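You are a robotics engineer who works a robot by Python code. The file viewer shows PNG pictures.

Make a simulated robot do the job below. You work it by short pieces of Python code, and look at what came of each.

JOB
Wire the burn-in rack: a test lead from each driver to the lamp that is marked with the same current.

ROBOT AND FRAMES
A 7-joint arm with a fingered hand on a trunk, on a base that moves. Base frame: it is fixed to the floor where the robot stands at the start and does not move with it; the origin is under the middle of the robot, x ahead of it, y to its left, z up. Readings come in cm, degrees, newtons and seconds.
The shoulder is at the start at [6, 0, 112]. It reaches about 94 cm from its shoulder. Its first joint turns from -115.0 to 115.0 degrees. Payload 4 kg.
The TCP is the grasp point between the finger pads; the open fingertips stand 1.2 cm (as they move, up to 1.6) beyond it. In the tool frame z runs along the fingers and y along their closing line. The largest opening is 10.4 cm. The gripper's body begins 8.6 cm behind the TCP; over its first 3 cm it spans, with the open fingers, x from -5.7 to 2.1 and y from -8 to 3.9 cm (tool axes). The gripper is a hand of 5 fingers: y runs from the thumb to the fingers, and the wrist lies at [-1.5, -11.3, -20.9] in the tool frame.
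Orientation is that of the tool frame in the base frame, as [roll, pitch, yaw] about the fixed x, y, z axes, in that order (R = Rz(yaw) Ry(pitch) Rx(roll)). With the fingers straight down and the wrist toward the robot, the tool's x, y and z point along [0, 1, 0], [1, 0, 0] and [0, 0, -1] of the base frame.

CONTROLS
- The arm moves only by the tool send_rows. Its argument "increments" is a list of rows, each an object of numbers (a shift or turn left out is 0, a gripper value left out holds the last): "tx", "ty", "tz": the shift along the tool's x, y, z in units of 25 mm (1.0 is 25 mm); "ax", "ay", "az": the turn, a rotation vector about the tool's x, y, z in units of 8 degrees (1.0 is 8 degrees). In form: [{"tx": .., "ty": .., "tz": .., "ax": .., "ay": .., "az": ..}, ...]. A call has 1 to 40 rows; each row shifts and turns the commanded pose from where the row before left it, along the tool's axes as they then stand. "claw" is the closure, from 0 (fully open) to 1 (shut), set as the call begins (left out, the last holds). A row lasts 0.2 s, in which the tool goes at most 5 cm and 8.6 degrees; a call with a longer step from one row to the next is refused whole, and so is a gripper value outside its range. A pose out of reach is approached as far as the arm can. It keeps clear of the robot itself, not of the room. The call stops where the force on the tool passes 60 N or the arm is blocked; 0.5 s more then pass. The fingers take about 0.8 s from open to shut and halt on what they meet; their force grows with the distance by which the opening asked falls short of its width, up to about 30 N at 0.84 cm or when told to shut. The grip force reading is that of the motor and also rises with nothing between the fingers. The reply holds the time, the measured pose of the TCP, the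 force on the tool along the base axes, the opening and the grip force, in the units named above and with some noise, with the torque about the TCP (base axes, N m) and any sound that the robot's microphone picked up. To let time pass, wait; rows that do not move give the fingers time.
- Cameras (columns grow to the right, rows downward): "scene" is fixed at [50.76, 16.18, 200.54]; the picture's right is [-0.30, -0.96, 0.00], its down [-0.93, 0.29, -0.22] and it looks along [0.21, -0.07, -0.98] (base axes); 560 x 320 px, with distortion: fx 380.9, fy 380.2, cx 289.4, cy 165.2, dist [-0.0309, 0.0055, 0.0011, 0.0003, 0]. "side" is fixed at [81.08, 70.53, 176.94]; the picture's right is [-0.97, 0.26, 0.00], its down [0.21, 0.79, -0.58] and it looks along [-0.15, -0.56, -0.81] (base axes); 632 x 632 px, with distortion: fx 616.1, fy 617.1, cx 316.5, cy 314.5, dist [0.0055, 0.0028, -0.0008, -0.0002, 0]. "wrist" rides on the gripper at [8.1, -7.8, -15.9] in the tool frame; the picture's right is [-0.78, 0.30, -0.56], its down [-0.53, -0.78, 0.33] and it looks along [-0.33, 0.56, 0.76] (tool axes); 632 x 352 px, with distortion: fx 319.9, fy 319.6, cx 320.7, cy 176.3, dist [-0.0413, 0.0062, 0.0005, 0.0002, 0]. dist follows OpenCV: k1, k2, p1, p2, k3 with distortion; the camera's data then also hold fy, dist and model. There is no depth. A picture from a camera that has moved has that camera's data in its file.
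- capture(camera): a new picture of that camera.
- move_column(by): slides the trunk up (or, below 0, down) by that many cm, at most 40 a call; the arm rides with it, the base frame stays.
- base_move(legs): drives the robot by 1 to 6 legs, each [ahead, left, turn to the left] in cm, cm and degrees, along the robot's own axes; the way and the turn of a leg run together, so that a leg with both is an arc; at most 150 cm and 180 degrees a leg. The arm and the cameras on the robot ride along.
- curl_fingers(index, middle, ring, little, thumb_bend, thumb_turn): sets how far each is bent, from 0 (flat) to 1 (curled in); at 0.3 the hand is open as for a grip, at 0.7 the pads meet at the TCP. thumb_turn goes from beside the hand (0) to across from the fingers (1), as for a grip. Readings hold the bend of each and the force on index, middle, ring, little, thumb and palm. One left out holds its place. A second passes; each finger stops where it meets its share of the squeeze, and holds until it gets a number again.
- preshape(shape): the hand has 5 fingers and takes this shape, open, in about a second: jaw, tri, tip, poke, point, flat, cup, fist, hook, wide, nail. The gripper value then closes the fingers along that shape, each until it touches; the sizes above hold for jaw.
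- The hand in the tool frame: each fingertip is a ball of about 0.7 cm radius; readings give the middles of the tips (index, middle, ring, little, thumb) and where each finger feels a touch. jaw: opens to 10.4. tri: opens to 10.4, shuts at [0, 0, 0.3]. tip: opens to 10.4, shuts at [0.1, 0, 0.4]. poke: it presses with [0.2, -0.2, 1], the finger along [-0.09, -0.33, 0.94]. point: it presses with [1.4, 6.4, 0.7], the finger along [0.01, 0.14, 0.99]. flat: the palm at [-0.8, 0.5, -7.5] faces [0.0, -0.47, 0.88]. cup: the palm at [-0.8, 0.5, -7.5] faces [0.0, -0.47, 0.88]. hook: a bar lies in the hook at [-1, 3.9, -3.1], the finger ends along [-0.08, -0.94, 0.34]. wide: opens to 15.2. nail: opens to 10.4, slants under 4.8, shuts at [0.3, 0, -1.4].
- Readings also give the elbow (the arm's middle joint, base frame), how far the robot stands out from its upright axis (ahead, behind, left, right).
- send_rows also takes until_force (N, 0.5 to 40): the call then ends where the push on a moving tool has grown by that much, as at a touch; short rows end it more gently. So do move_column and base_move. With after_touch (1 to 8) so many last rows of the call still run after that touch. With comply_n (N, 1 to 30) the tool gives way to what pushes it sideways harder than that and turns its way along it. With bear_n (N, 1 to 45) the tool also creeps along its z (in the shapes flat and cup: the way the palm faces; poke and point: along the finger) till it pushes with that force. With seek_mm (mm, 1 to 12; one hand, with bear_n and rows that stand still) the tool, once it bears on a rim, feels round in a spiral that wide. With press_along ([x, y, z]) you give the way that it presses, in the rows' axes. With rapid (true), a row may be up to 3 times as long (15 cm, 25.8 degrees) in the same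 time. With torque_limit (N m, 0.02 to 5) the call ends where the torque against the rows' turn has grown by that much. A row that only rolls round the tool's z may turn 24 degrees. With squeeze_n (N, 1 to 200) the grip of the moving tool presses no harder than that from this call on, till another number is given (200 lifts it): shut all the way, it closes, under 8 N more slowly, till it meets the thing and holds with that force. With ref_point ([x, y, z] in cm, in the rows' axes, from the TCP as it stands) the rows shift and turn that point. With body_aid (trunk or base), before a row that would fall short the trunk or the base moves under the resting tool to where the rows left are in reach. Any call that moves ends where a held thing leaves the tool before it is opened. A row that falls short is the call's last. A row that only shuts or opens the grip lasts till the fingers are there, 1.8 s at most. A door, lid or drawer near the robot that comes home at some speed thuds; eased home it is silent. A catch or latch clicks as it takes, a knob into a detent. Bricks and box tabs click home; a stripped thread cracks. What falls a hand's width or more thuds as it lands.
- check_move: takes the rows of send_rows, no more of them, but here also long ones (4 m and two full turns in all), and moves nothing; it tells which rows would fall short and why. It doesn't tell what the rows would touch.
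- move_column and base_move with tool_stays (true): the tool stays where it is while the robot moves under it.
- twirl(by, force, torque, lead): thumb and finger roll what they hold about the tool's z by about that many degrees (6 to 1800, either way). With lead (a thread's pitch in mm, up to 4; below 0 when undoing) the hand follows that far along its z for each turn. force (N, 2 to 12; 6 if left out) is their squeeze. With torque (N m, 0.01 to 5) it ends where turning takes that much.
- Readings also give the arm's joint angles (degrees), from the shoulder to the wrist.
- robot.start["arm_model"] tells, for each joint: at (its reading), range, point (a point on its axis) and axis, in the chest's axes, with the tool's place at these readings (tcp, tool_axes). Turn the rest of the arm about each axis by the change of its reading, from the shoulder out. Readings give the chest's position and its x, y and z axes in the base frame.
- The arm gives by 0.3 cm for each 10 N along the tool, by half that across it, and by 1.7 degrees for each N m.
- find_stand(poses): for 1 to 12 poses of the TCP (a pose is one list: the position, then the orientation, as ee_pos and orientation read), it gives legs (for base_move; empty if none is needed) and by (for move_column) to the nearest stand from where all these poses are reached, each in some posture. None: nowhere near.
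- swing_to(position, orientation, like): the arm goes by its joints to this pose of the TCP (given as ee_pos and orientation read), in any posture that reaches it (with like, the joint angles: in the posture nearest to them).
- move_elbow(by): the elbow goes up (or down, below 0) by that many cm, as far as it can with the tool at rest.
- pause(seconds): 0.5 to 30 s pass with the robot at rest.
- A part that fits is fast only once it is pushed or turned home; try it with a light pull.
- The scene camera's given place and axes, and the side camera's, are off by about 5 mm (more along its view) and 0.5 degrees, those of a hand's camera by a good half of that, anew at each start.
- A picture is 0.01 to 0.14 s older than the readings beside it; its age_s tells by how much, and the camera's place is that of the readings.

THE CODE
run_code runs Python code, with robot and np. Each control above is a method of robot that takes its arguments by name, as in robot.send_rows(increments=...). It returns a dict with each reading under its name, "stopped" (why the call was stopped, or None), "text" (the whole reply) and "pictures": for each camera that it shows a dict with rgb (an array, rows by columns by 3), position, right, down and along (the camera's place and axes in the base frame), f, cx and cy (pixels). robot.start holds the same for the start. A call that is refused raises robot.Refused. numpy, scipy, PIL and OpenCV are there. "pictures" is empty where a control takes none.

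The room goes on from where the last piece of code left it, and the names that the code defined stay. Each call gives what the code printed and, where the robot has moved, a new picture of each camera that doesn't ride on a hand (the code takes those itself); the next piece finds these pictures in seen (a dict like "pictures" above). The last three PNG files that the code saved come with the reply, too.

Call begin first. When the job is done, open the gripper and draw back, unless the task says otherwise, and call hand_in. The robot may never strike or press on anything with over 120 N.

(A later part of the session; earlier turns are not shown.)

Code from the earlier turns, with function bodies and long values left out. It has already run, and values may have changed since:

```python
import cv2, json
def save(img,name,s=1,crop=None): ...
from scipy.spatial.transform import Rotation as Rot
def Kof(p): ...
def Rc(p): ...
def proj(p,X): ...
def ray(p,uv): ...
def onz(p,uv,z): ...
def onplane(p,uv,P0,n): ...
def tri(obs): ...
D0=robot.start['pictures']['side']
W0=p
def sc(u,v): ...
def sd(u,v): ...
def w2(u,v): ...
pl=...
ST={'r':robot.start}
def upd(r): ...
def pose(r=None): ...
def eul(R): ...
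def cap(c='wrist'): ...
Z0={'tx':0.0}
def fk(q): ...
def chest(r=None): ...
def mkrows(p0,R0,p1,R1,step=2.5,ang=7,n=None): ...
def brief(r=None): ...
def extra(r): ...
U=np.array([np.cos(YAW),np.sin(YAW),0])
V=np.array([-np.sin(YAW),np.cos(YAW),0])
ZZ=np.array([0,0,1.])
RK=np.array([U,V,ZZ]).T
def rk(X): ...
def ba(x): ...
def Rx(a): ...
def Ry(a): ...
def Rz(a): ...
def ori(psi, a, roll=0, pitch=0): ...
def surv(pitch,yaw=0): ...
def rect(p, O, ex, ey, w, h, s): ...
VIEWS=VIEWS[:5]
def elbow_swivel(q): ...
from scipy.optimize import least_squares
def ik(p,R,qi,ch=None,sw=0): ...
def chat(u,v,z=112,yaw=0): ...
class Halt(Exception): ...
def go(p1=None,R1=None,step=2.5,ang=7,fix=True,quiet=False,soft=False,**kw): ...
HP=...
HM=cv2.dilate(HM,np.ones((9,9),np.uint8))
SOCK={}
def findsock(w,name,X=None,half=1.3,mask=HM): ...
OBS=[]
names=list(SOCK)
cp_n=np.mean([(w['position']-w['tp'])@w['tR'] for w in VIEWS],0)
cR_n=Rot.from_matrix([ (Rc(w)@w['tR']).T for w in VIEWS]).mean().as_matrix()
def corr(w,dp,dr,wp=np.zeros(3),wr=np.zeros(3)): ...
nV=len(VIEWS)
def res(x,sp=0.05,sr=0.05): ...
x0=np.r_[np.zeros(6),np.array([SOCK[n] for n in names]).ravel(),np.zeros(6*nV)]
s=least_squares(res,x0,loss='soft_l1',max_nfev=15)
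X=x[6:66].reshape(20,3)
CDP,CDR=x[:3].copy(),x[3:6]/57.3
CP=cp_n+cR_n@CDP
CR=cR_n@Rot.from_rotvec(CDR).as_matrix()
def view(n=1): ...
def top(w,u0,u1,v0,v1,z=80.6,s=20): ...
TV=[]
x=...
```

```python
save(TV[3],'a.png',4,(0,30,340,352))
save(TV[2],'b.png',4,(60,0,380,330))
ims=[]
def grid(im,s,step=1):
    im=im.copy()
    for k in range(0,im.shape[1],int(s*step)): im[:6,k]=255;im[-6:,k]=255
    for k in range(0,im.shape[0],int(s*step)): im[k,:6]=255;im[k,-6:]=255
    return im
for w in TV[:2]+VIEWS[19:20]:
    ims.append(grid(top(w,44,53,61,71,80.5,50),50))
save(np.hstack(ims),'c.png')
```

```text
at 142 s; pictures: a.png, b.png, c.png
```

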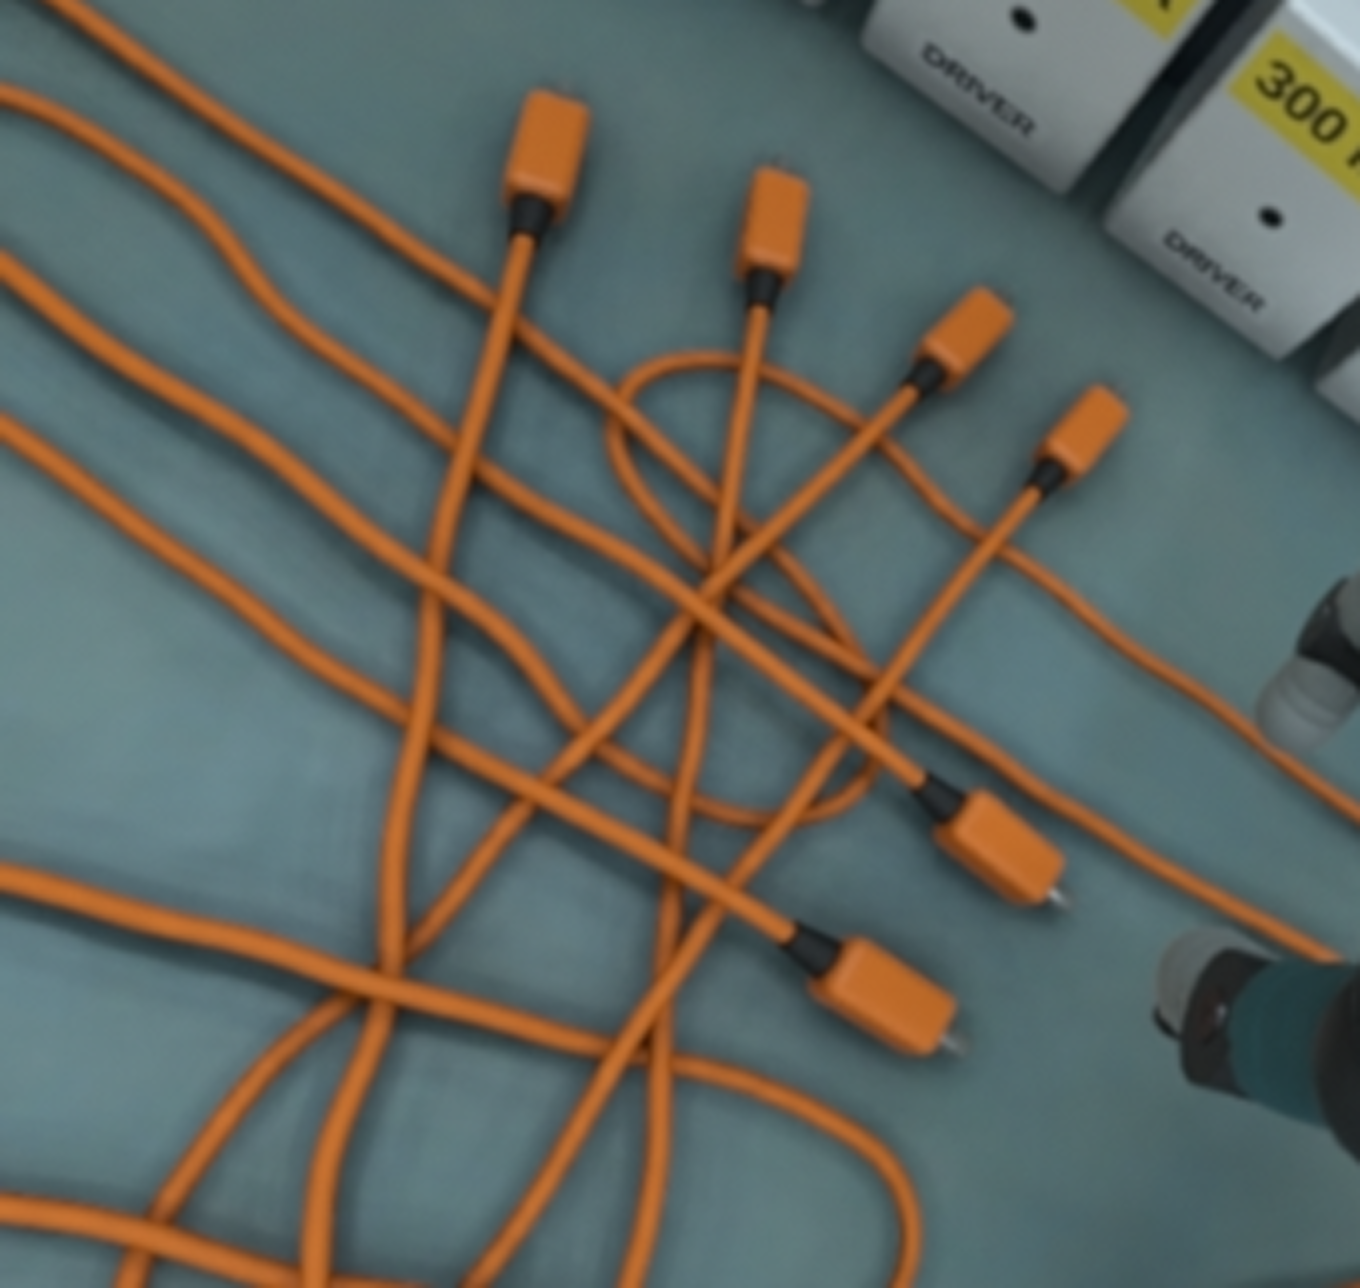

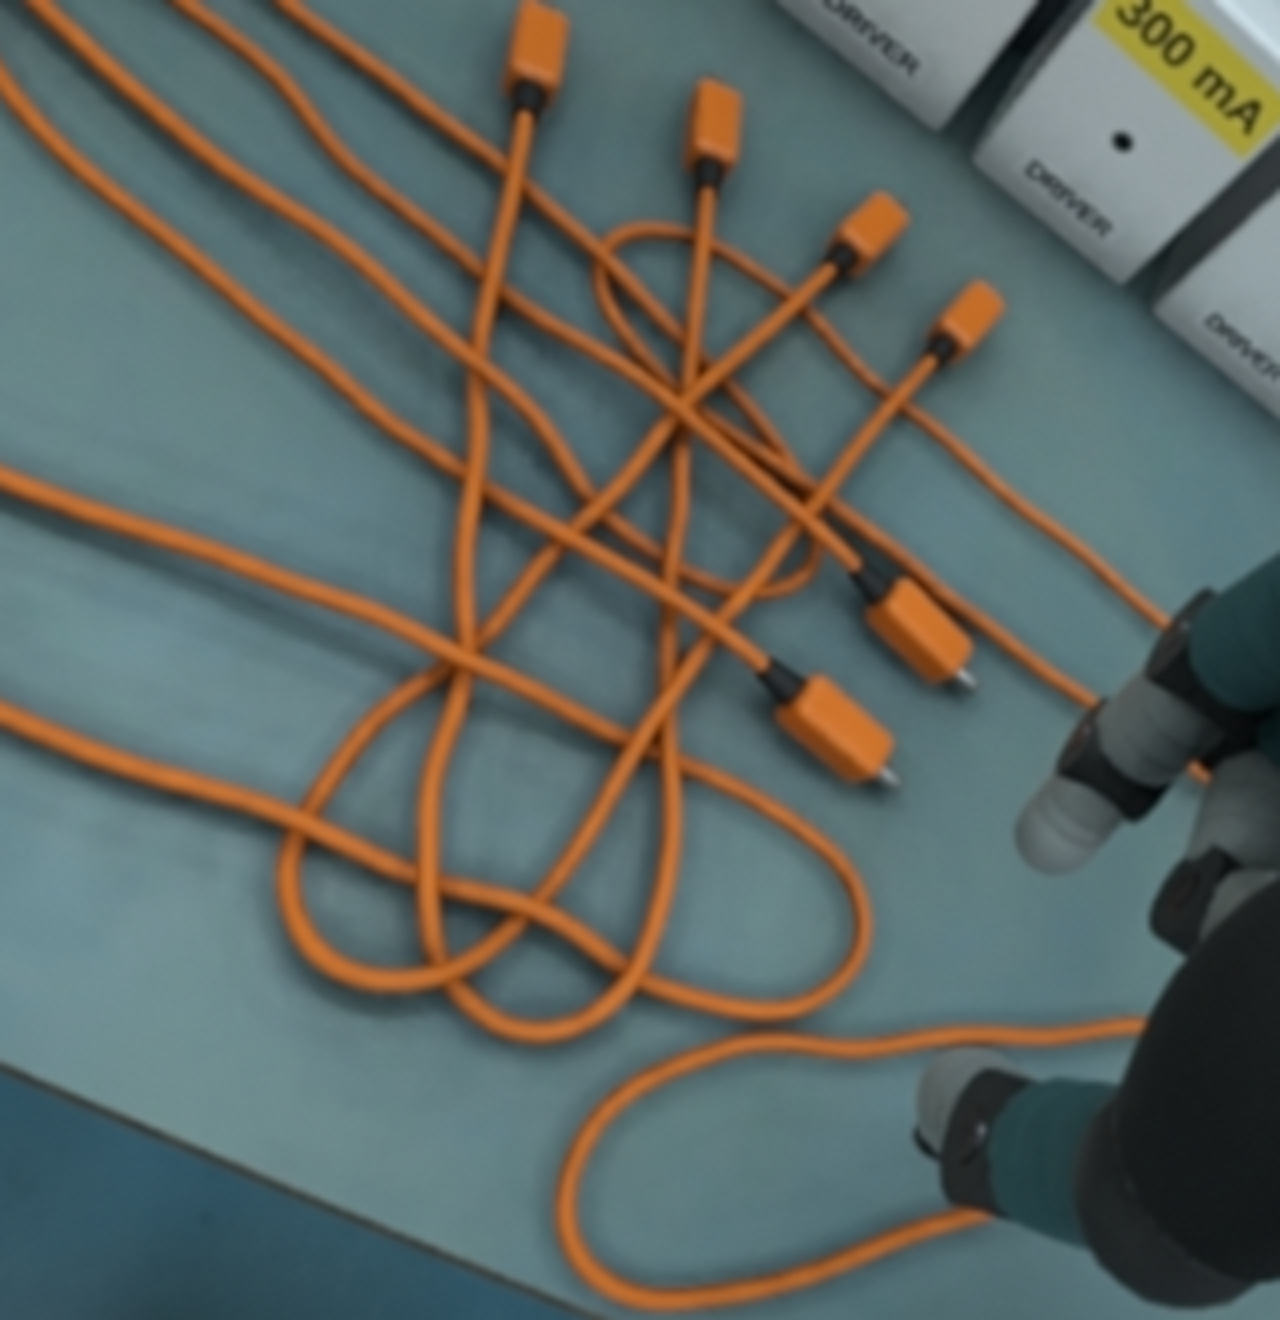

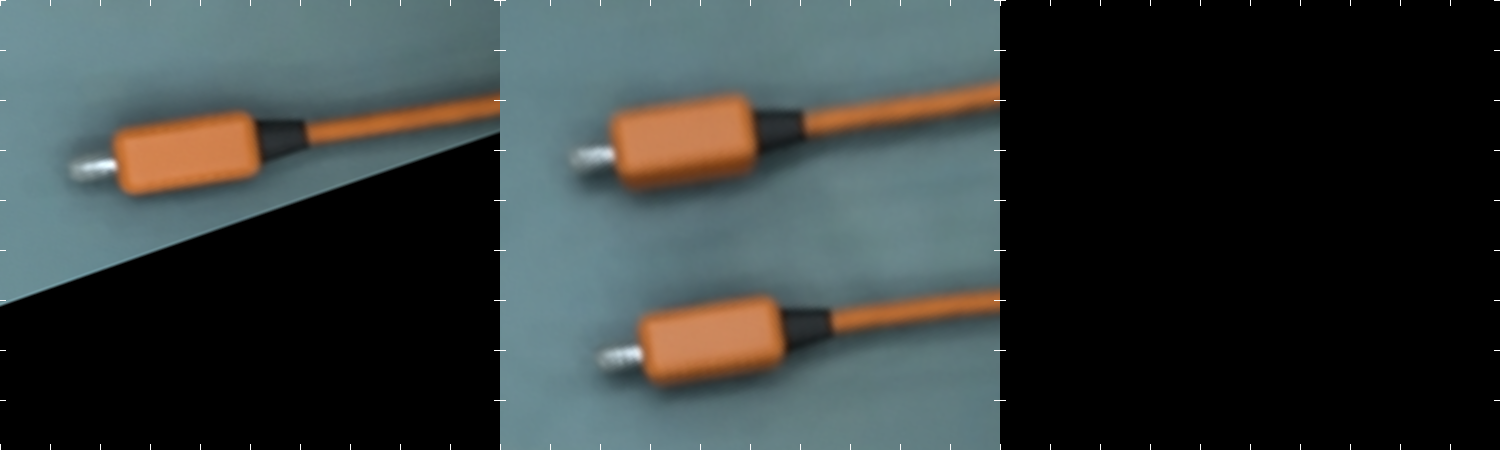

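```python
DIM=np.array([1.4,0.7,0.6,0.2])  # half length, half width, half height, rounding
CORN=np.array([[a,b,c] for a in(-1,1) for b in(-1,1) for c in(-1,1)],float)
def orange(rgb):
    f=rgb.astype(np.float32); return np.clip((f[...,0]-f[...,2]+22)/115,0,1)
def polysd(P,poly):
    a=poly;b=np.roll(poly,-1,0);e=b-a
    d=P[:,None,:]-a[None];t=np.clip((d*e).sum(2)/((e*e).sum(1)+1e-9),0,1)
    dist=np.linalg.norm(d-t[...,None]*e,axis=2).min(1)
    cr=e[None,:,0]*d[...,1]-e[None,:,1]*d[...,0]
    ins=(cr>=0).all(1)|(cr<=0).all(1)
    return np.where(ins,-dist,dist)
def boxsd(w,c,R,P,dim):
    pts=c+(CORN*(dim[:3]-dim[3]))@R.T
    uv=proj(w,pts);h=cv2.convexHull(uv.astype(np.float32),returnPoints=False).ravel()
    depth=(Rc(w)@(c-w['position']))[2]
    return polysd(P,uv[h])-dim[3]*w['f']/depth*(np.linalg.norm(c-w['position'])/depth)**.5
def segsd(w,a,b,r,P):
    uv=proj(w,[a,b]);e=uv[1]-uv[0];t=np.clip((P-uv[0])@e/(e@e+1e-9),0,1)
    depth=(Rc(w)@((a+b)/2-w['position']))[2]
    return np.linalg.norm(P-uv[0]-t[:,None]*e,axis=1)-r*w['f']/depth
def plugR(psi,pitch=0,roll=0): return RK@Rz(psi)@Ry(-pitch)@Rx(roll)   # x: pin, z: up
def band(w,c,R,dim,mask=None,wid=4):
    uv=proj(w,c+(CORN*dim[:3])@R.T);H,Wd=w['rgb'].shape[:2]
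    x0,y0=np.floor(uv.min(0)-wid-2).astype(int);x1,y1=np.ceil(uv.max(0)+wid+2).astype(int)
    x0,y0,x1,y1=max(x0,0),max(y0,0),min(x1,Wd),min(y1,H)
    if x1-x0<3 or y1-y0<3: return np.zeros((0,2))
    P=np.stack(np.meshgrid(np.arange(x0,x1),np.arange(y0,y1)),-1).reshape(-1,2)
    k=np.abs(boxsd(w,c,R,P,dim))<wid
    k&=segsd(w,c-R[:,0]*(dim[0]+.1),c-R[:,0]*(dim[0]+3),.5,P)>1
    k&=segsd(w,c+R[:,0]*(dim[0]+.2),c+R[:,0]*(dim[0]+.8),.27,P)>0
    if mask is not None: k&=mask[P[:,1],P[:,0]]==0
    return P[k]
def sig(x): return 1/(1+np.exp(np.clip(x,-30,30)))
def fitplug(ws,c,psi,pitch=0,roll=0,free_dim=False,zprior=None,masks=None,its=3,dim=None):
    dim=DIM.copy() if dim is None else dim
    x=np.r_[rk(c),psi,pitch,roll,dim]
    O=[orange(w['rgb']) for w in ws]; masks=masks or [HM if w['rgb'].shape[0]==352 else None for w in ws]
    for it in range(its):
        Ps=[band(w,ba(x[:3]),plugR(*x[3:6]),x[6:],m,wid=[7,4,3,3][min(it,3)]) for w,m in zip(ws,masks)]
        sg=[1.5,.8,.6,.6][min(it,3)]
        def f(y):
            d=y[6:] if free_dim else dim
            c=ba(y[:3]);R=plugR(*y[3:6])
            out=[sig(boxsd(w,c,R,P,d)/sg)-o[P[:,1],P[:,0]] for w,P,o in zip(ws,Ps,O) if len(P)]
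            pr=[(y[4]-pitch)/8,(y[5]-roll)/6]
            if zprior is not None: pr.append((y[2]-zprior[0])/zprior[1]*.3)
            return np.concatenate(out+[pr])
        n=10 if free_dim else 6
        s=least_squares(f,x[:n],loss='soft_l1',f_scale=.25,x_scale=np.array([.1,.1,.1,3,3,3,.05,.05,.05,.05])[:n],max_nfev=20)
        x[:n]=s.x
    return x,float(np.sqrt(np.mean(s.fun**2))),[len(P) for P in Ps]
def drawplug(w,c,R,s=5,half=45,dim=None):
    dim=DIM if dim is None else dim
    u0=np.round(proj(w,c)[0]).astype(int)
    im=cv2.getRectSubPix(w['rgb'],(2*half+1,2*half+1),(float(u0[0]),float(u0[1])))
    im=cv2.resize(im,None,fx=s,fy=s,interpolation=cv2.INTER_CUBIC)
    T=lambda X:((proj(w,X)-u0+half+.5)*s-.5).round().astype(int)
    q=T(c+(CORN*dim[:3])@R.T)
    for i in range(8):
        for j in range(i):
            if np.abs(CORN[i]-CORN[j]).sum()==2: cv2.line(im,tuple(map(int,q[i])),tuple(map(int,q[j])),(0,255,0),1)
    for t in(dim[0]+1.0,-dim[0]-1.0):
        cv2.circle(im,tuple(map(int,T(c+R[:,0]*t)[0])),3,(255,0,255),-1)
    return im
PL0={'A1':([50.0,66.6],97),'A2':([46.0,65.7],96),'B1':([65,71.2],85),'B2':([61,72],83),'C1':([68,60],15),'C2':([70,55.5],15),'D1':([70.3,50.3],-8),'D2':([70,46.6],-8),'E1':([64.7,30.4],-92),'E2':([60.6,31.2],-92),'G1':([57.4,25.2],-60)}
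for k,(a,b,c) in zip(PL0,pl): print(k,rk(tri([(W0,w2(*c)),(D0,sd(*b))])[0]))
ALL=VIEWS+TV
def visible(w,c,maxd=33):
    cc=Rc(w)@(c-w['position'])
    if cc[2]<5 or np.linalg.norm(cc)>maxd: return False
    uv=proj(w,c)[0]
    return 20<uv[0]<612 and 20<uv[1]<332 and not HM[int(uv[1]),int(uv[0])]
ims=[]
for k in ['E1','E2','G1']:
    c=ba(list(PL0[k][0])+[80.6]); ws=[w for w in ALL if visible(w,c)]
    x,e,n=fitplug(ws,c,PL0[k][1],free_dim=True,its=4); print(k,x,e,n)
    row=[drawplug(w,ba(x[:3]),plugR(*x[3:6]),s=4,half=35,dim=x[6:]) for w in ws[:5]]
    ims.append(np.hstack(row+[np.zeros_like(row[0])]*(5-len(row))))
save(np.vstack(ims),'a.png')
```

```text
A1 [50.02 66.89 80.99]
A2 [46.09 66.31 80.91]
B1 [65.36 71.44 80.79]
B2 [61.23 72.22 80.71]
C1 [68.29 60.09 80.69]
C2 [70.3  55.67 80.85]
D1 [70.72 50.53 80.97]
D2 [70.28 46.81 81.03]
E1 [64.9  30.82 80.95]
E2 [60.93 31.36 81.12]
G1 [57.68 25.35 81.03]
E1 [ 64.79  31.17  80.46 -91.78  -2.47  -0.23   1.3    0.61   0.72   0.28] 0.2815729138632872 [681, 611, 385]
E2 [ 61.26  31.67  80.19 -92.4   -3.07 -30.9    1.16  -0.11   0.28  -1.59] 0.30122647220879484 [470, 360, 381]
G1 [ 185255.1   -27377.33 -322761.09     -60.41       0.39      -0.01   16906.99    8340.11    7525.07    4111.61] 0.07011215534920281 [531]
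at 142 s; pictures: a.png
```

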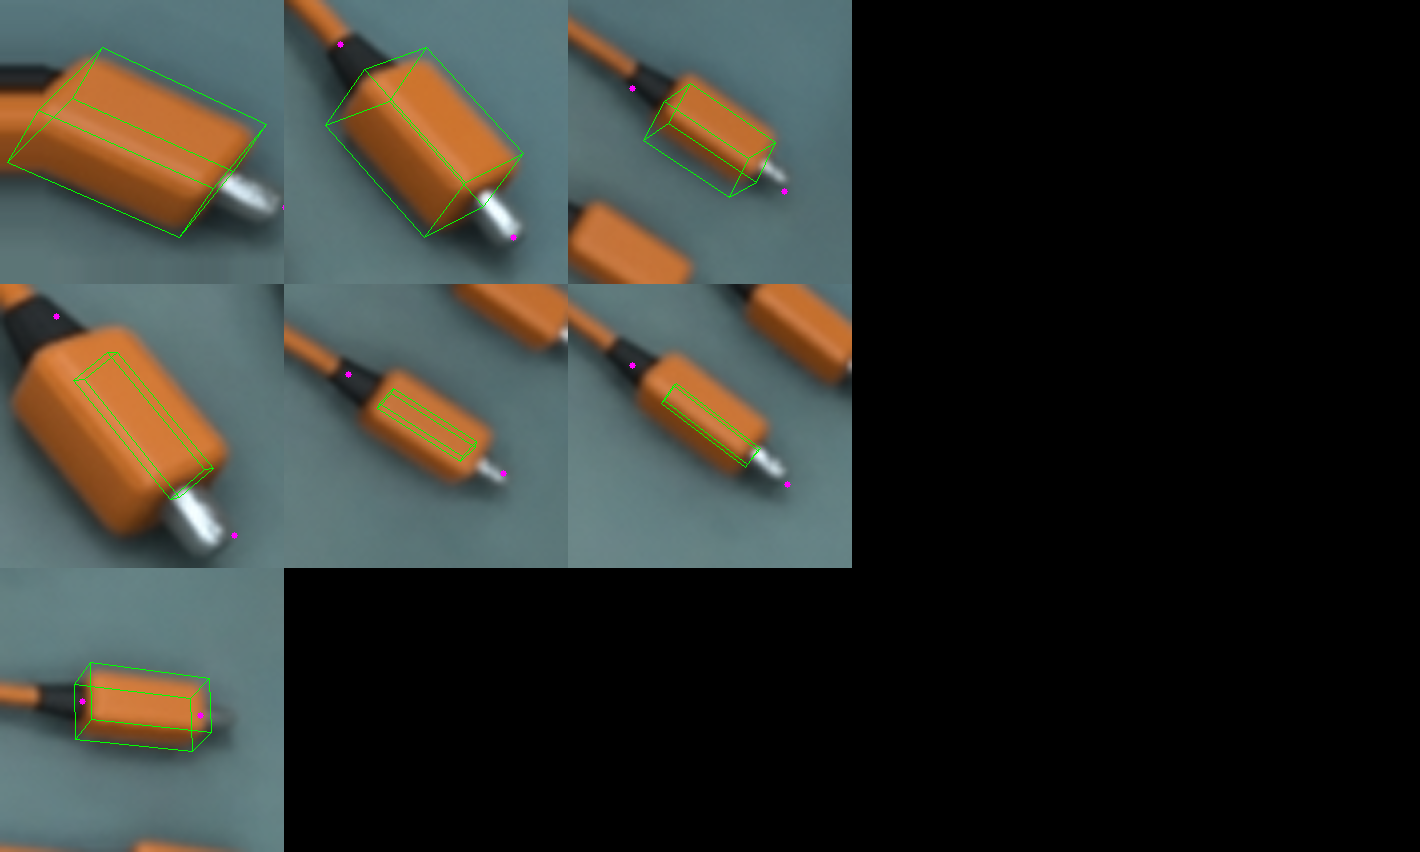

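```python
pv=s.x[66:].reshape(nV,6) if len(s.x)>66 else None
VC=[corr(w,CDP,CDR,pv[k,:3],pv[k,3:]/57.3) for k,w in enumerate(VIEWS)]
def swv(): return elbow_swivel(np.array(ST['r']['joint angles']))
print(swv())
go(ba([52,24,96]))
r=upd(robot.move_elbow(by=15));print(brief(),swv())
GV=[]
for x,R in [([56,19,88],surv(10)),([54,21,88],ori(45,30)),([53,22,87],ori(0,35)),([53,26,87],ori(-55,35))]:
    go(ba(x),R);print(brief(),swv());GV.append(view(3))
ALL=VC+TV+GV
PL0['G2']=([54,23],-60)
ims=[]
DIM=np.array([1.35,.68,.68,.2])
for k in ['E1','E2','G1','G2']:
    c=ba(list(PL0[k][0])+[80.8]); ws=[w for w in ALL if visible(w,c,30)]
    if len(ws)<2: continue
    x,e,n=fitplug(ws,c,PL0[k][1]); print(k,x,e,n)
    x,e,n=fitplug(ws,ba(x[:3]),x[3],free_dim=True,its=4); print(k,x,e,n)
    row=[drawplug(w,ba(x[:3]),plugR(*x[3:6]),s=4,half=35,dim=x[6:]) for w in ws[-5:]]
    ims.append(np.hstack(row+[np.zeros_like(row[0])]*(5-len(row))))
save(np.vstack(ims),'a.png')
save(np.vstack([np.hstack([GV[2*i+j]['rgb'] for j in range(2)]) for i in range(2)]),'b.png',1.2)
```

```text
22.69868519515916
t145 p[57.39, 3.04, 95.84] o[179.9, 0.2, 68.6] F[0.5, 0.4, -0.1] gap2.94 gf0.1 q[54, 26, 32, 119, 32, 6, -59] stop:None 13.801640003132363
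t148 p[59.14, -2.94, 87.97] o[170.0, -0.2, 68.5] F[-0.2, -0.3, 0.0] gap2.94 gf0.0 q[72, 55, 49, 114, 17, -12, -69] stop:None 38.89272560368835
t152 p[58.1, -0.3, 87.75] o[-179.7, -30.0, 23.3] F[-0.3, 0.3, -0.2] gap2.94 gf0.1 q[82, 67, 61, 122, 35, -33, -45] stop:None 55.16799507949716
t155 p[57.52, 0.91, 86.85] o[179.8, -35.2, -21.4] F[-0.6, 0.2, -0.3] gap2.94 gf0.1 q[66, 80, 66, 125, 39, -88, -9] stop:None 70.07259143952382
t158 p[58.9, 4.67, 86.96] o[179.7, -34.7, -76.8] F[0.0, -0.5, 0.4] gap2.94 gf0.0 q[35, 76, 61, 96, 89, -108, 33] stop:None 59.95218232819664
E1 [ 64.63  31.21  80.89 -90.75  -5.19  18.91   1.35   0.68   0.68   0.2 ] 0.23501127937108124 [708, 653, 554]
E1 [ 64.64  31.19  80.87 -91.99  -2.85   0.4    1.31   0.64   0.63   0.23] 0.20693875869318354 [685, 616, 522]
E2 [ 61.11  31.96  80.32 -94.98   1.94   5.99   1.35   0.68   0.68   0.2 ] 0.27185655190546526 [781, 445, 602, 556]
E2 [ 61.03  31.81  80.58 -93.5   -1.06 -15.1    1.2    0.31   0.4   -0.79] 0.2495635940107212 [668, 435, 577, 546]
G1 [ 57.74  25.87  80.39 -60.23  -2.12   3.67   1.35   0.68   0.68   0.2 ] 0.16432773356837294 [574, 515, 561, 560]
G1 [ 57.72  25.89  80.46 -60.22  -0.19   0.85   1.46   0.69   0.65   0.39] 0.13761214114702655 [576, 523, 565, 556]
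G2 [ 54.56  22.99  80.46 -67.27   0.42   3.5    1.35   0.68   0.68   0.2 ] 0.20127381377544848 [436, 603, 421]
G2 [ 54.53  23.    80.52 -66.13  -0.32  -0.02   1.44   0.66   0.71   0.39] 0.17046394081501717 [429, 591, 410]
at 158 s; pictures: scene, side, a.png, b.png
```

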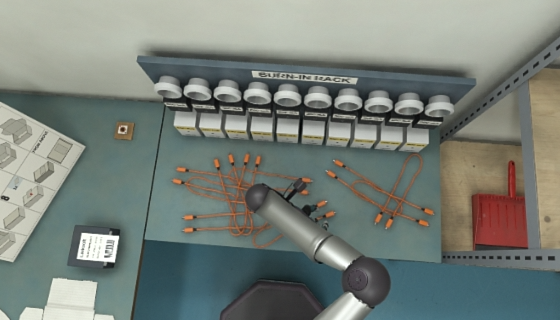

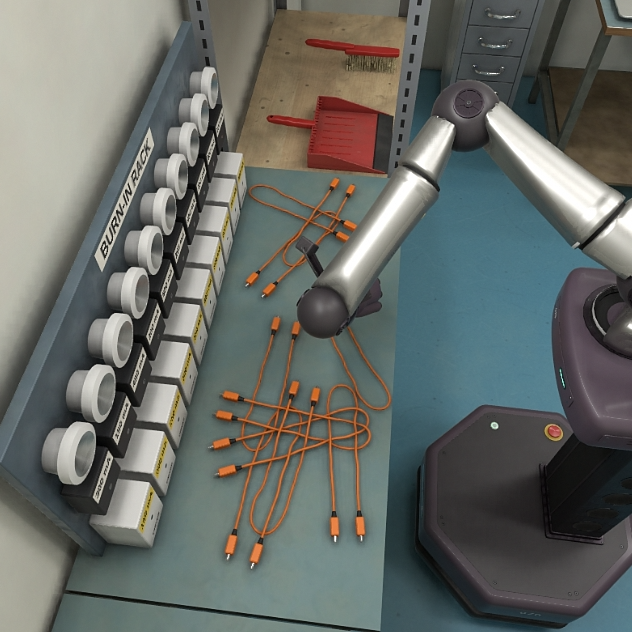

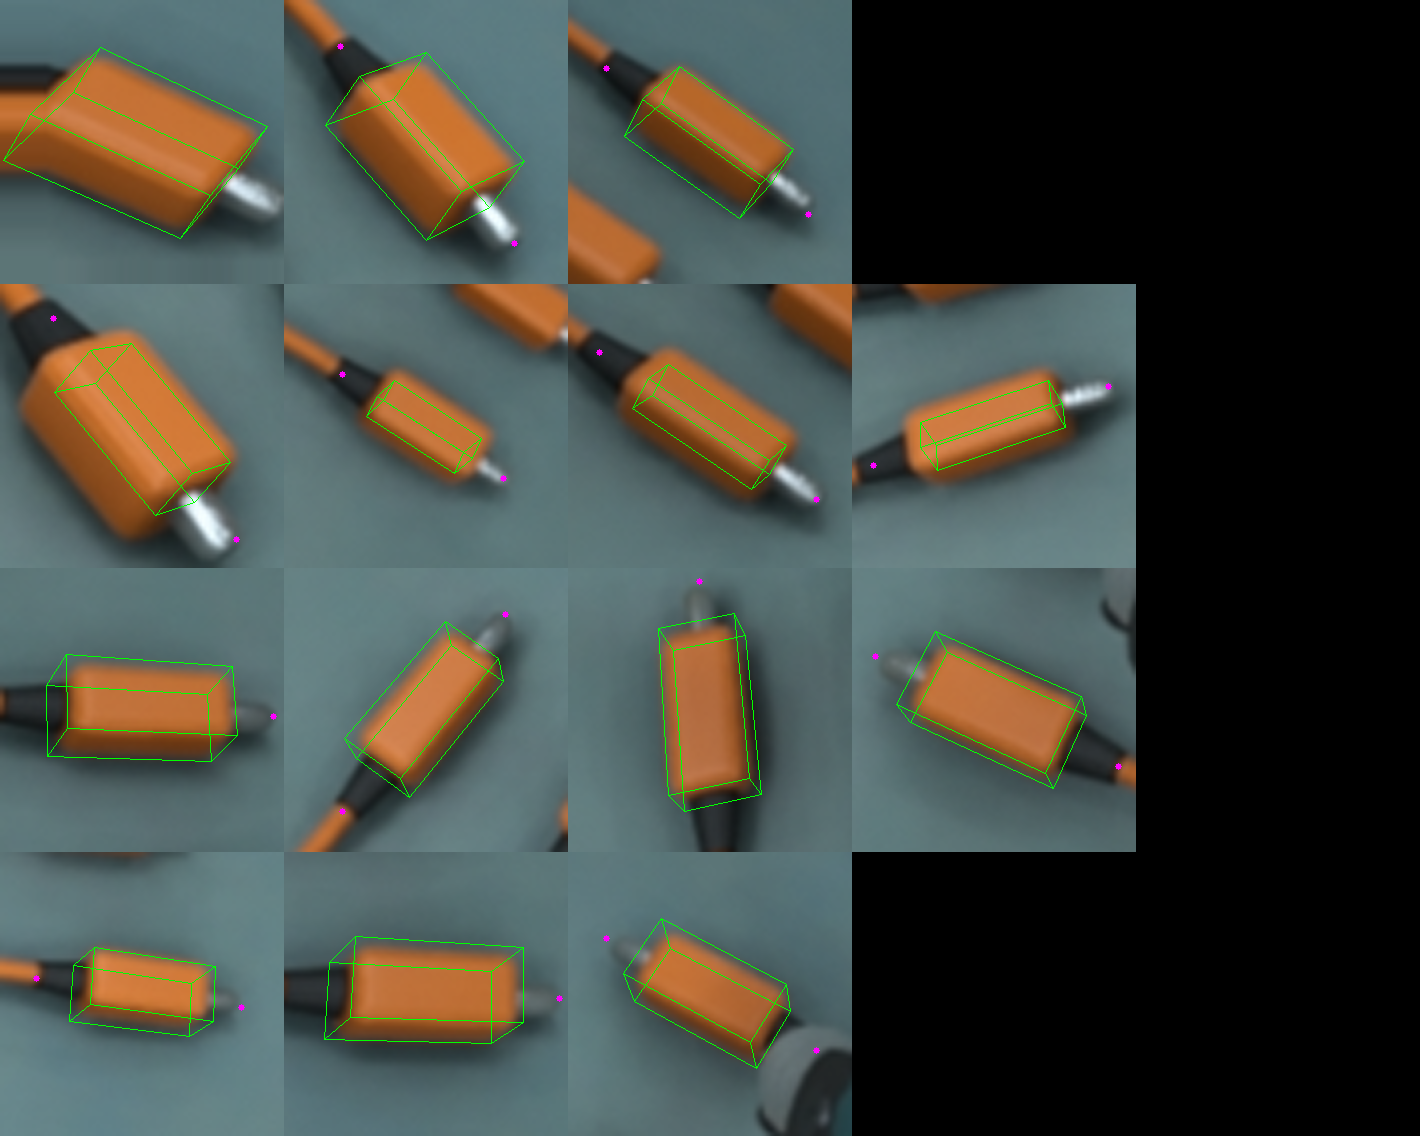

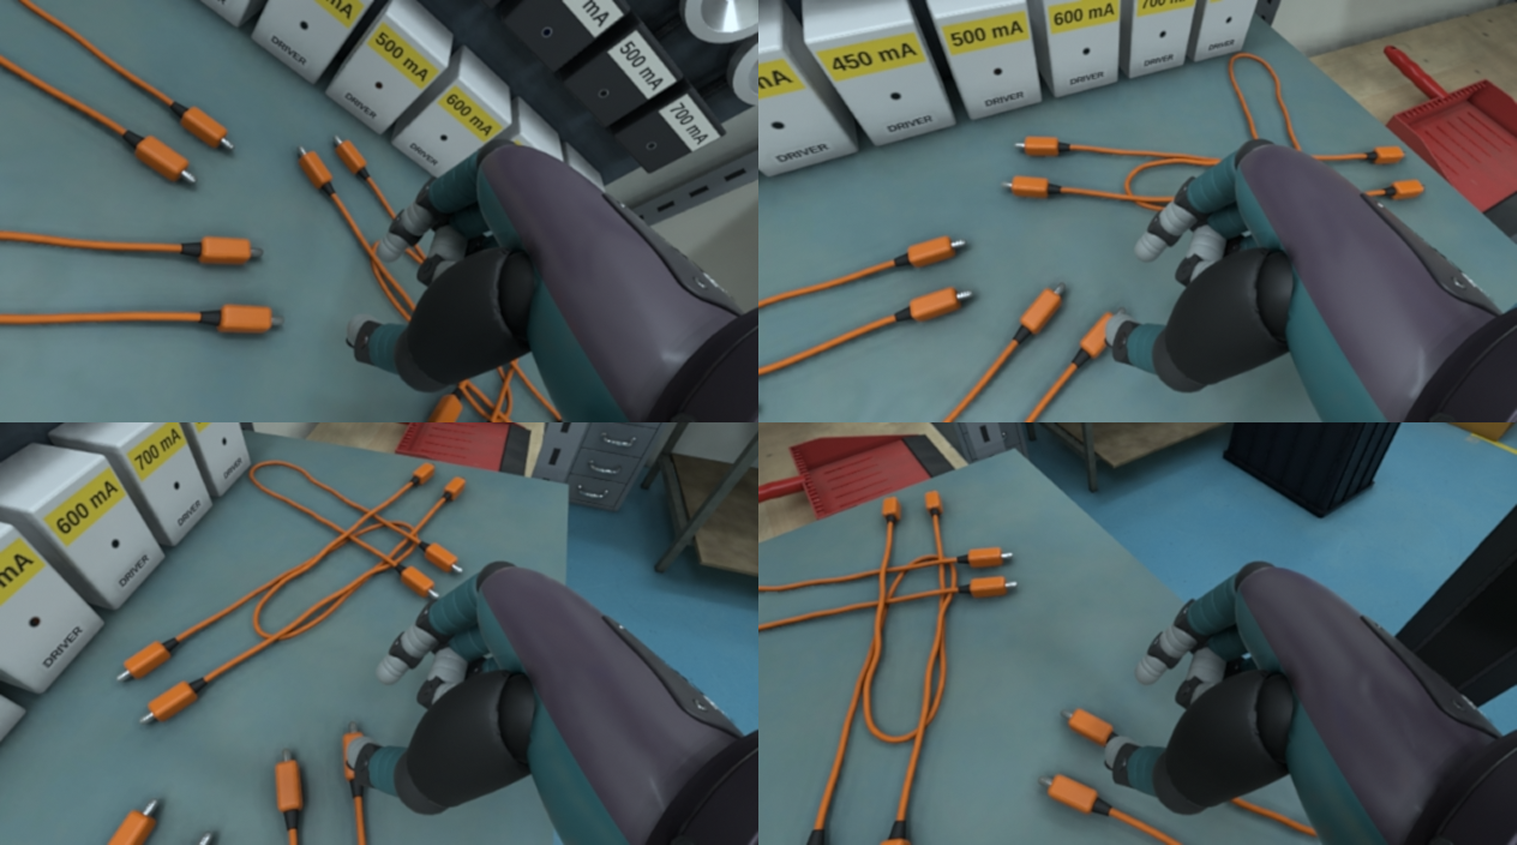

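```python
DIM=np.array([1.4,.66,.66,.27])
TIP=np.array([0.04,0,0.36])
ZP=80.45
def tcp_for(P,R): return np.array(P)-R@TIP
def down(dz,force=3,step=0.25,**kw):
    p,R=pose()
    r=upd(robot.send_rows(increments=mkrows(p,R,p-ZZ*dz,R,step=step),until_force=force,**kw)); return r
def claw(c,**kw): return upd(robot.send_rows(increments=[Z0],claw=c,**kw))
r=upd(robot.move_elbow(by=15));print(brief(),swv())
claw(0.76)
c=ba([57.72,25.89,ZP]);psi=-60.2;R=ori(psi,35)
go(tcp_for(c+ZZ*2.5,R),R);print(brief(),swv())
w=view(2)
x,e,n=fitplug([w],c,psi,zprior=(ZP,.03));print(x,e,n)
r=down(3.0);print(r['text']);print('tips z',[ (pose()[0]+pose()[1]@np.array(t))[2].round(2) for t in r['fingertips']])
w2_=view(2)
save(np.vstack([w['rgb'],w2_['rgb']]),'a.png',2)
```

```text
t160 p[58.93, 4.71, 86.99] o[179.8, -34.7, -76.6] F[-0.3, -0.4, 0.3] gap2.94 gf0.0 q[-4, 52, 5, 96, 128, -69, 20] stop:None 3.869551131041601
t163 p[63.26, 3.18, 83.2] o[179.8, -34.9, -81.6] F[0.6, 0.6, 0.6] gap2.44 gf0.2 q[-3, 63, 5, 81, 132, -74, 18] stop:None 4.753821289099979
[ 57.66  26.    80.45 -61.51  -1.35  -0.56   1.4    0.66   0.66   0.27] 0.05712230623703245 [311]
t: 165.9
ee_pos: [63.24, 3.14, 81.37]
orientation: [179.9, -34.9, -81.6]
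ft_force: [-0.5, -0.6, 0.8]
wrist_torque: [0.01, -0.02, -0.04]
finger_gap: 2.44
grasp_force: 0.0
shape: tip
bend: [0.6, 0.93, 0.95, 0.96, 0.61, 1.0]
finger forces: [0.1, 0.0, 0.0, 0.0, 0.8, 0.0]
fingertips: [[0.02, 1.96, 0.43], [-0.96, -0.42, -4.7], [-2.48, -0.67, -5.56], [-3.7, -0.78, -6.13], [0.03, -1.99, 0.27]]
touch: [-, -, -, -, [-0.47, -2.23, 1.23]]
joint angles: [-2.8, 65.8, 5.1, 79.4, 131.0, -72.8, 19.4]
elbow: [52.49, 21.54, 125.98]
joints allow a turn about the tool's z of: [170.0, -360.0]
trunk travel left (down, up): [-70.0, 29.0]
robot x, y, heading: [16.98, 34.0, -22.1]
stands out: [64.1, 27.6, 27.6, 27.6]
chest position: [17.14, 34.27, 112.06]
chest axes: [[0.9272, -0.3745, -0.002], [0.3745, 0.9272, -0.0007], [0.0021, -0.0001, 1.0]]
stopped in row 10: the force on the tool changed by as much as was asked; the commanded pose now lies on the row's line, as far along as the tool got
tips z [np.float64(81.03), np.float64(84.67), np.float64(84.51), np.float64(84.28), np.float64(81.16)]
at 166 s; pictures: scene, side, a.png
```

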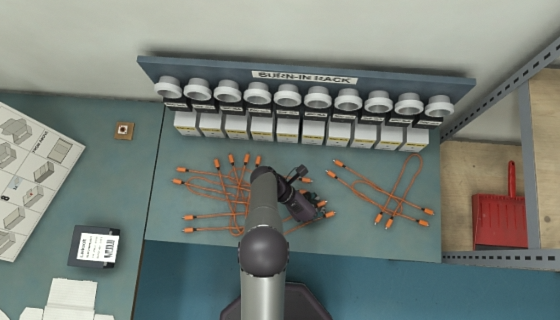

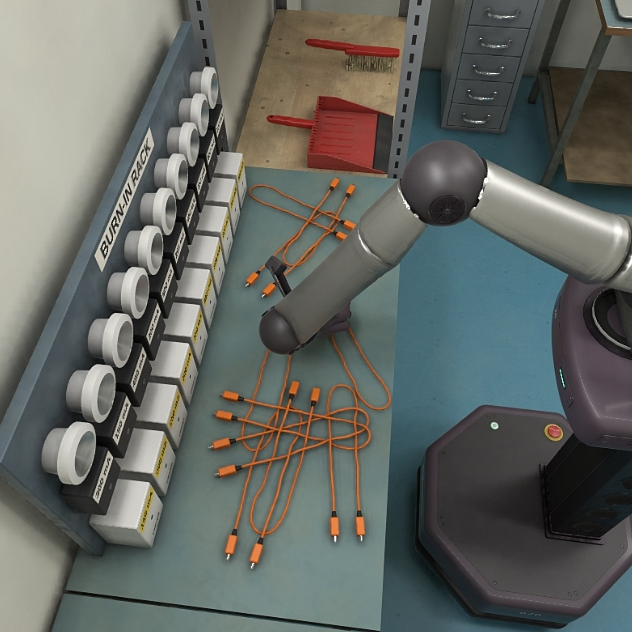

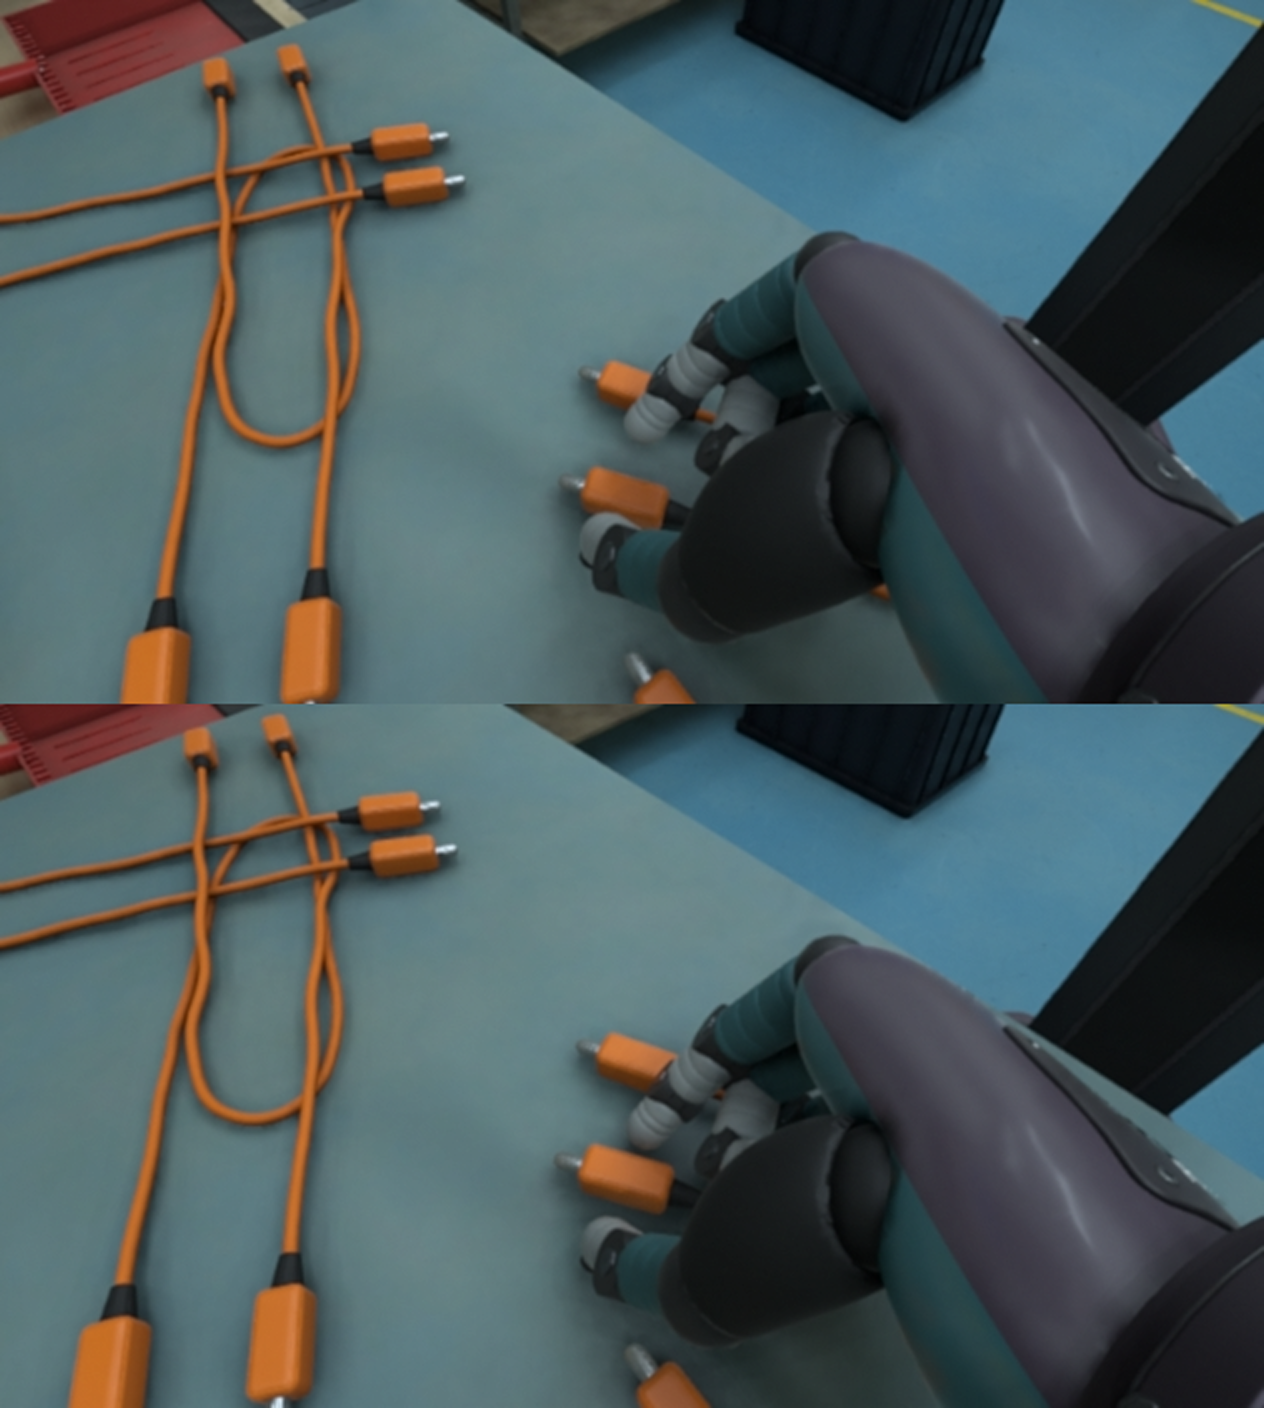

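```python
x,e,n=fitplug([w2_],c,psi,zprior=(ZP,.03));print(x,e,n, 'in tool',(ba(x[:3])-w2_['tp'])@w2_['tR'])
r=claw(1.0,squeeze_n=15);print(r['text'])
w3=view(2)
go(pose()[0]+ZZ*4,step=.8,fix=False);print(ST['r']['text'])
w4=view(2)
save(np.hstack([w['rgb'][160:320,240:400] for w in(w2_,w3,w4)]),'a.png',3)
```

```text
[ 57.53  25.89  80.45 -61.35  -3.84  -2.71   1.4    0.66   0.66   0.27] 0.1384092495674156 [405] in tool [-0.35  0.24  0.9 ]
t: 168.1
ee_pos: [63.22, 3.15, 81.36]
orientation: [179.8, -34.9, -81.6]
ft_force: [0.0, 0.3, 0.2]
mean force: [0.01, 0.09, 0.46]
wrist_torque: [0.04, 0.03, 0.0]
finger_gap: 0.94
grasp_force: 7.0
shape: tip
bend: [0.66, 0.97, 0.99, 1.0, 0.66, 1.0]
finger forces: [6.2, 0.0, 0.0, 0.1, 6.2, 0.0]
fingertips: [[0.05, 1.11, 0.38], [-0.93, -0.34, -5.36], [-2.53, -0.66, -6.19], [-3.56, -0.73, -6.7], [-0.03, -1.19, 0.32]]
touch: [[0.15, 0.58, 0.45], -, -, -, [-0.01, -0.72, 0.23]]
joint angles: [-2.8, 65.8, 5.1, 79.4, 131.0, -72.8, 19.4]
elbow: [52.37, 21.39, 126.58]
joints allow a turn about the tool's z of: [170.0, -360.0]
trunk travel left (down, up): [-70.0, 29.0]
robot x, y, heading: [16.98, 34.0, -22.1]
stands out: [64.1, 27.6, 27.6, 27.6]
chest position: [17.15, 34.27, 112.07]
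chest axes: [[0.9272, -0.3745, -0.002], [0.3745, 0.9272, -0.0007], [0.0021, -0.0001, 1.0]]
  > touch: [[0.07, 0.52, 0.39], -, -, -, [0.01, -0.68, 0.21]]
t: 170.1
ee_pos: [63.31, 3.22, 85.18]
orientation: [-179.9, -34.9, -81.7]
ft_force: [-0.4, -0.1, -0.2]
wrist_torque: [-0.01, 0.03, 0.02]
finger_gap: 0.94
grasp_force: 7.1
shape: tip
bend: [0.66, 1.0, 1.0, 1.0, 0.66, 1.0]
finger forces: [6.1, 0.1, 0.1, 0.0, 6.2, 0.1]
fingertips: [[0.05, 1.11, 0.38], [-0.84, -0.21, -5.92], [-2.51, -0.51, -6.43], [-3.75, -0.59, -7.08], [-0.03, -1.19, 0.32]]
touch: [[0.07, 0.52, 0.39], -, -, -, [0.01, -0.68, 0.21]]
joint angles: [-2.3, 60.7, 5.9, 81.7, 131.5, -75.2, 17.5]
elbow: [51.33, 21.55, 129.09]
joints allow a turn about the tool's z of: [180.0, -210.0]
trunk travel left (down, up): [-70.0, 29.0]
robot x, y, heading: [16.98, 34.0, -22.1]
stands out: [64.1, 27.6, 27.6, 27.6]
chest position: [17.14, 34.27, 112.07]
chest axes: [[0.9272, -0.3745, -0.0019], [0.3745, 0.9272, -0.0007], [0.002, -0.0001, 1.0]]
at 171 s; pictures: scene, side, a.png
```

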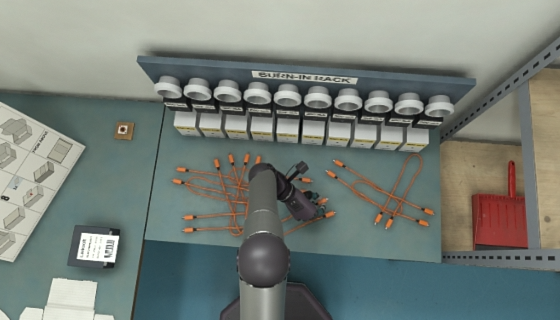

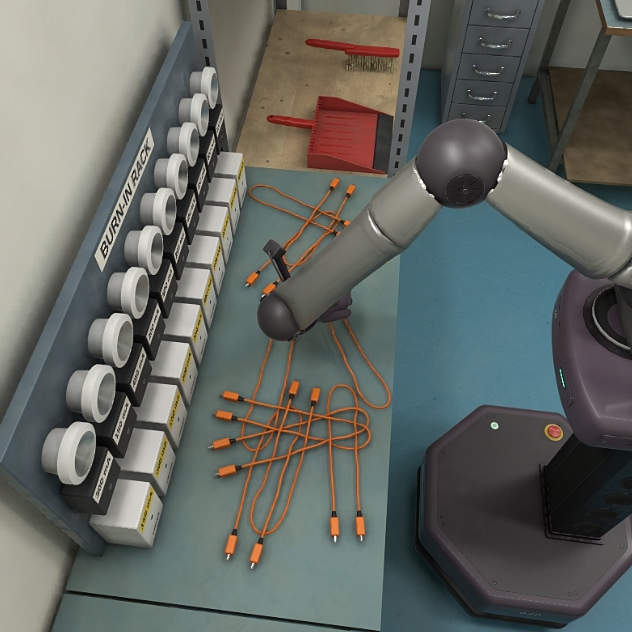

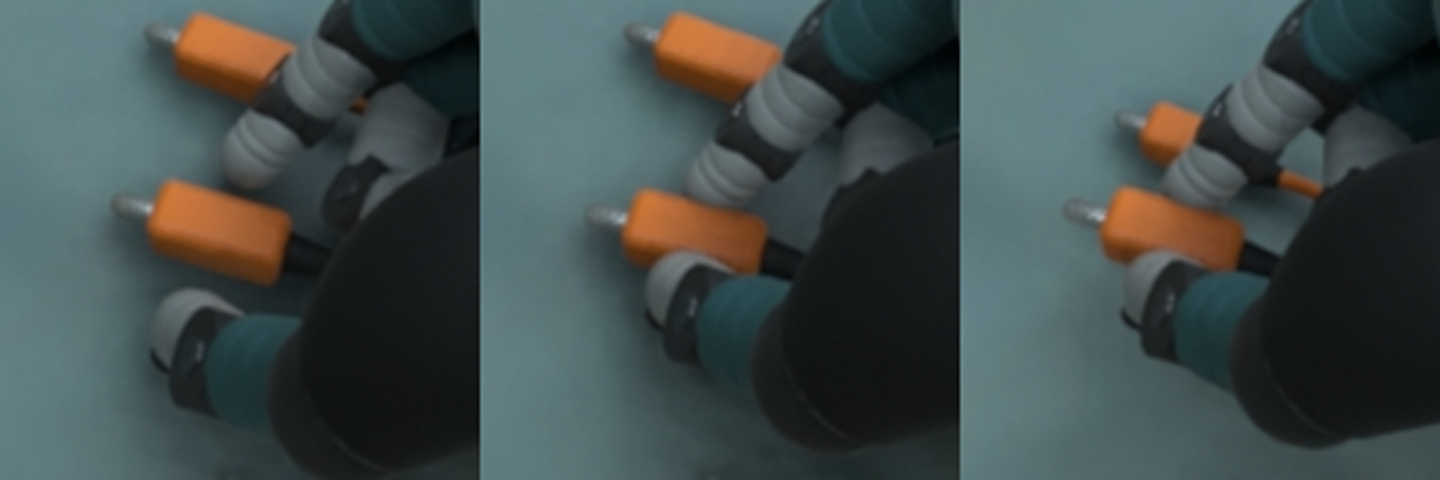

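```python
r=upd(robot.send_rows(increments=[Z0]*5,claw=1.0,squeeze_n=200));print(r['text'])
w5=view(3)
save(np.hstack([w['rgb'][180:300,260:380] for w in(w4,w5)]),'a.png',6)
```

```text
t: 171.7
ee_pos: [63.29, 3.17, 85.22]
orientation: [179.9, -34.9, -81.6]
ft_force: [0.3, 0.3, -0.6]
mean force: [-0.03, 0.08, -0.14]
wrist_torque: [-0.03, -0.03, -0.01]
finger_gap: 0.9
grasp_force: 13.2
shape: tip
bend: [0.67, 1.0, 1.0, 1.0, 0.67, 1.0]
finger forces: [12.9, 0.0, 0.0, 0.0, 13.0, 0.0]
fingertips: [[0.18, 1.03, 0.37], [-0.84, -0.21, -5.92], [-2.41, -0.32, -6.4], [-3.73, -0.52, -7.07], [0.08, -1.21, 0.3]]
touch: [[0.22, 0.56, 0.43], -, -, -, [0.08, -0.65, 0.33]]
joint angles: [-2.3, 60.6, 5.9, 81.7, 131.5, -75.2, 17.5]
elbow: [51.33, 21.55, 129.09]
joints allow a turn about the tool's z of: [180.0, -210.0]
trunk travel left (down, up): [-70.0, 29.0]
robot x, y, heading: [16.98, 34.0, -22.1]
stands out: [64.1, 27.6, 27.6, 27.6]
chest position: [17.14, 34.27, 112.07]
chest axes: [[0.9272, -0.3745, -0.002], [0.3745, 0.9272, -0.0007], [0.0021, -0.0001, 1.0]]
at 172 s; pictures: scene, side, a.png
```

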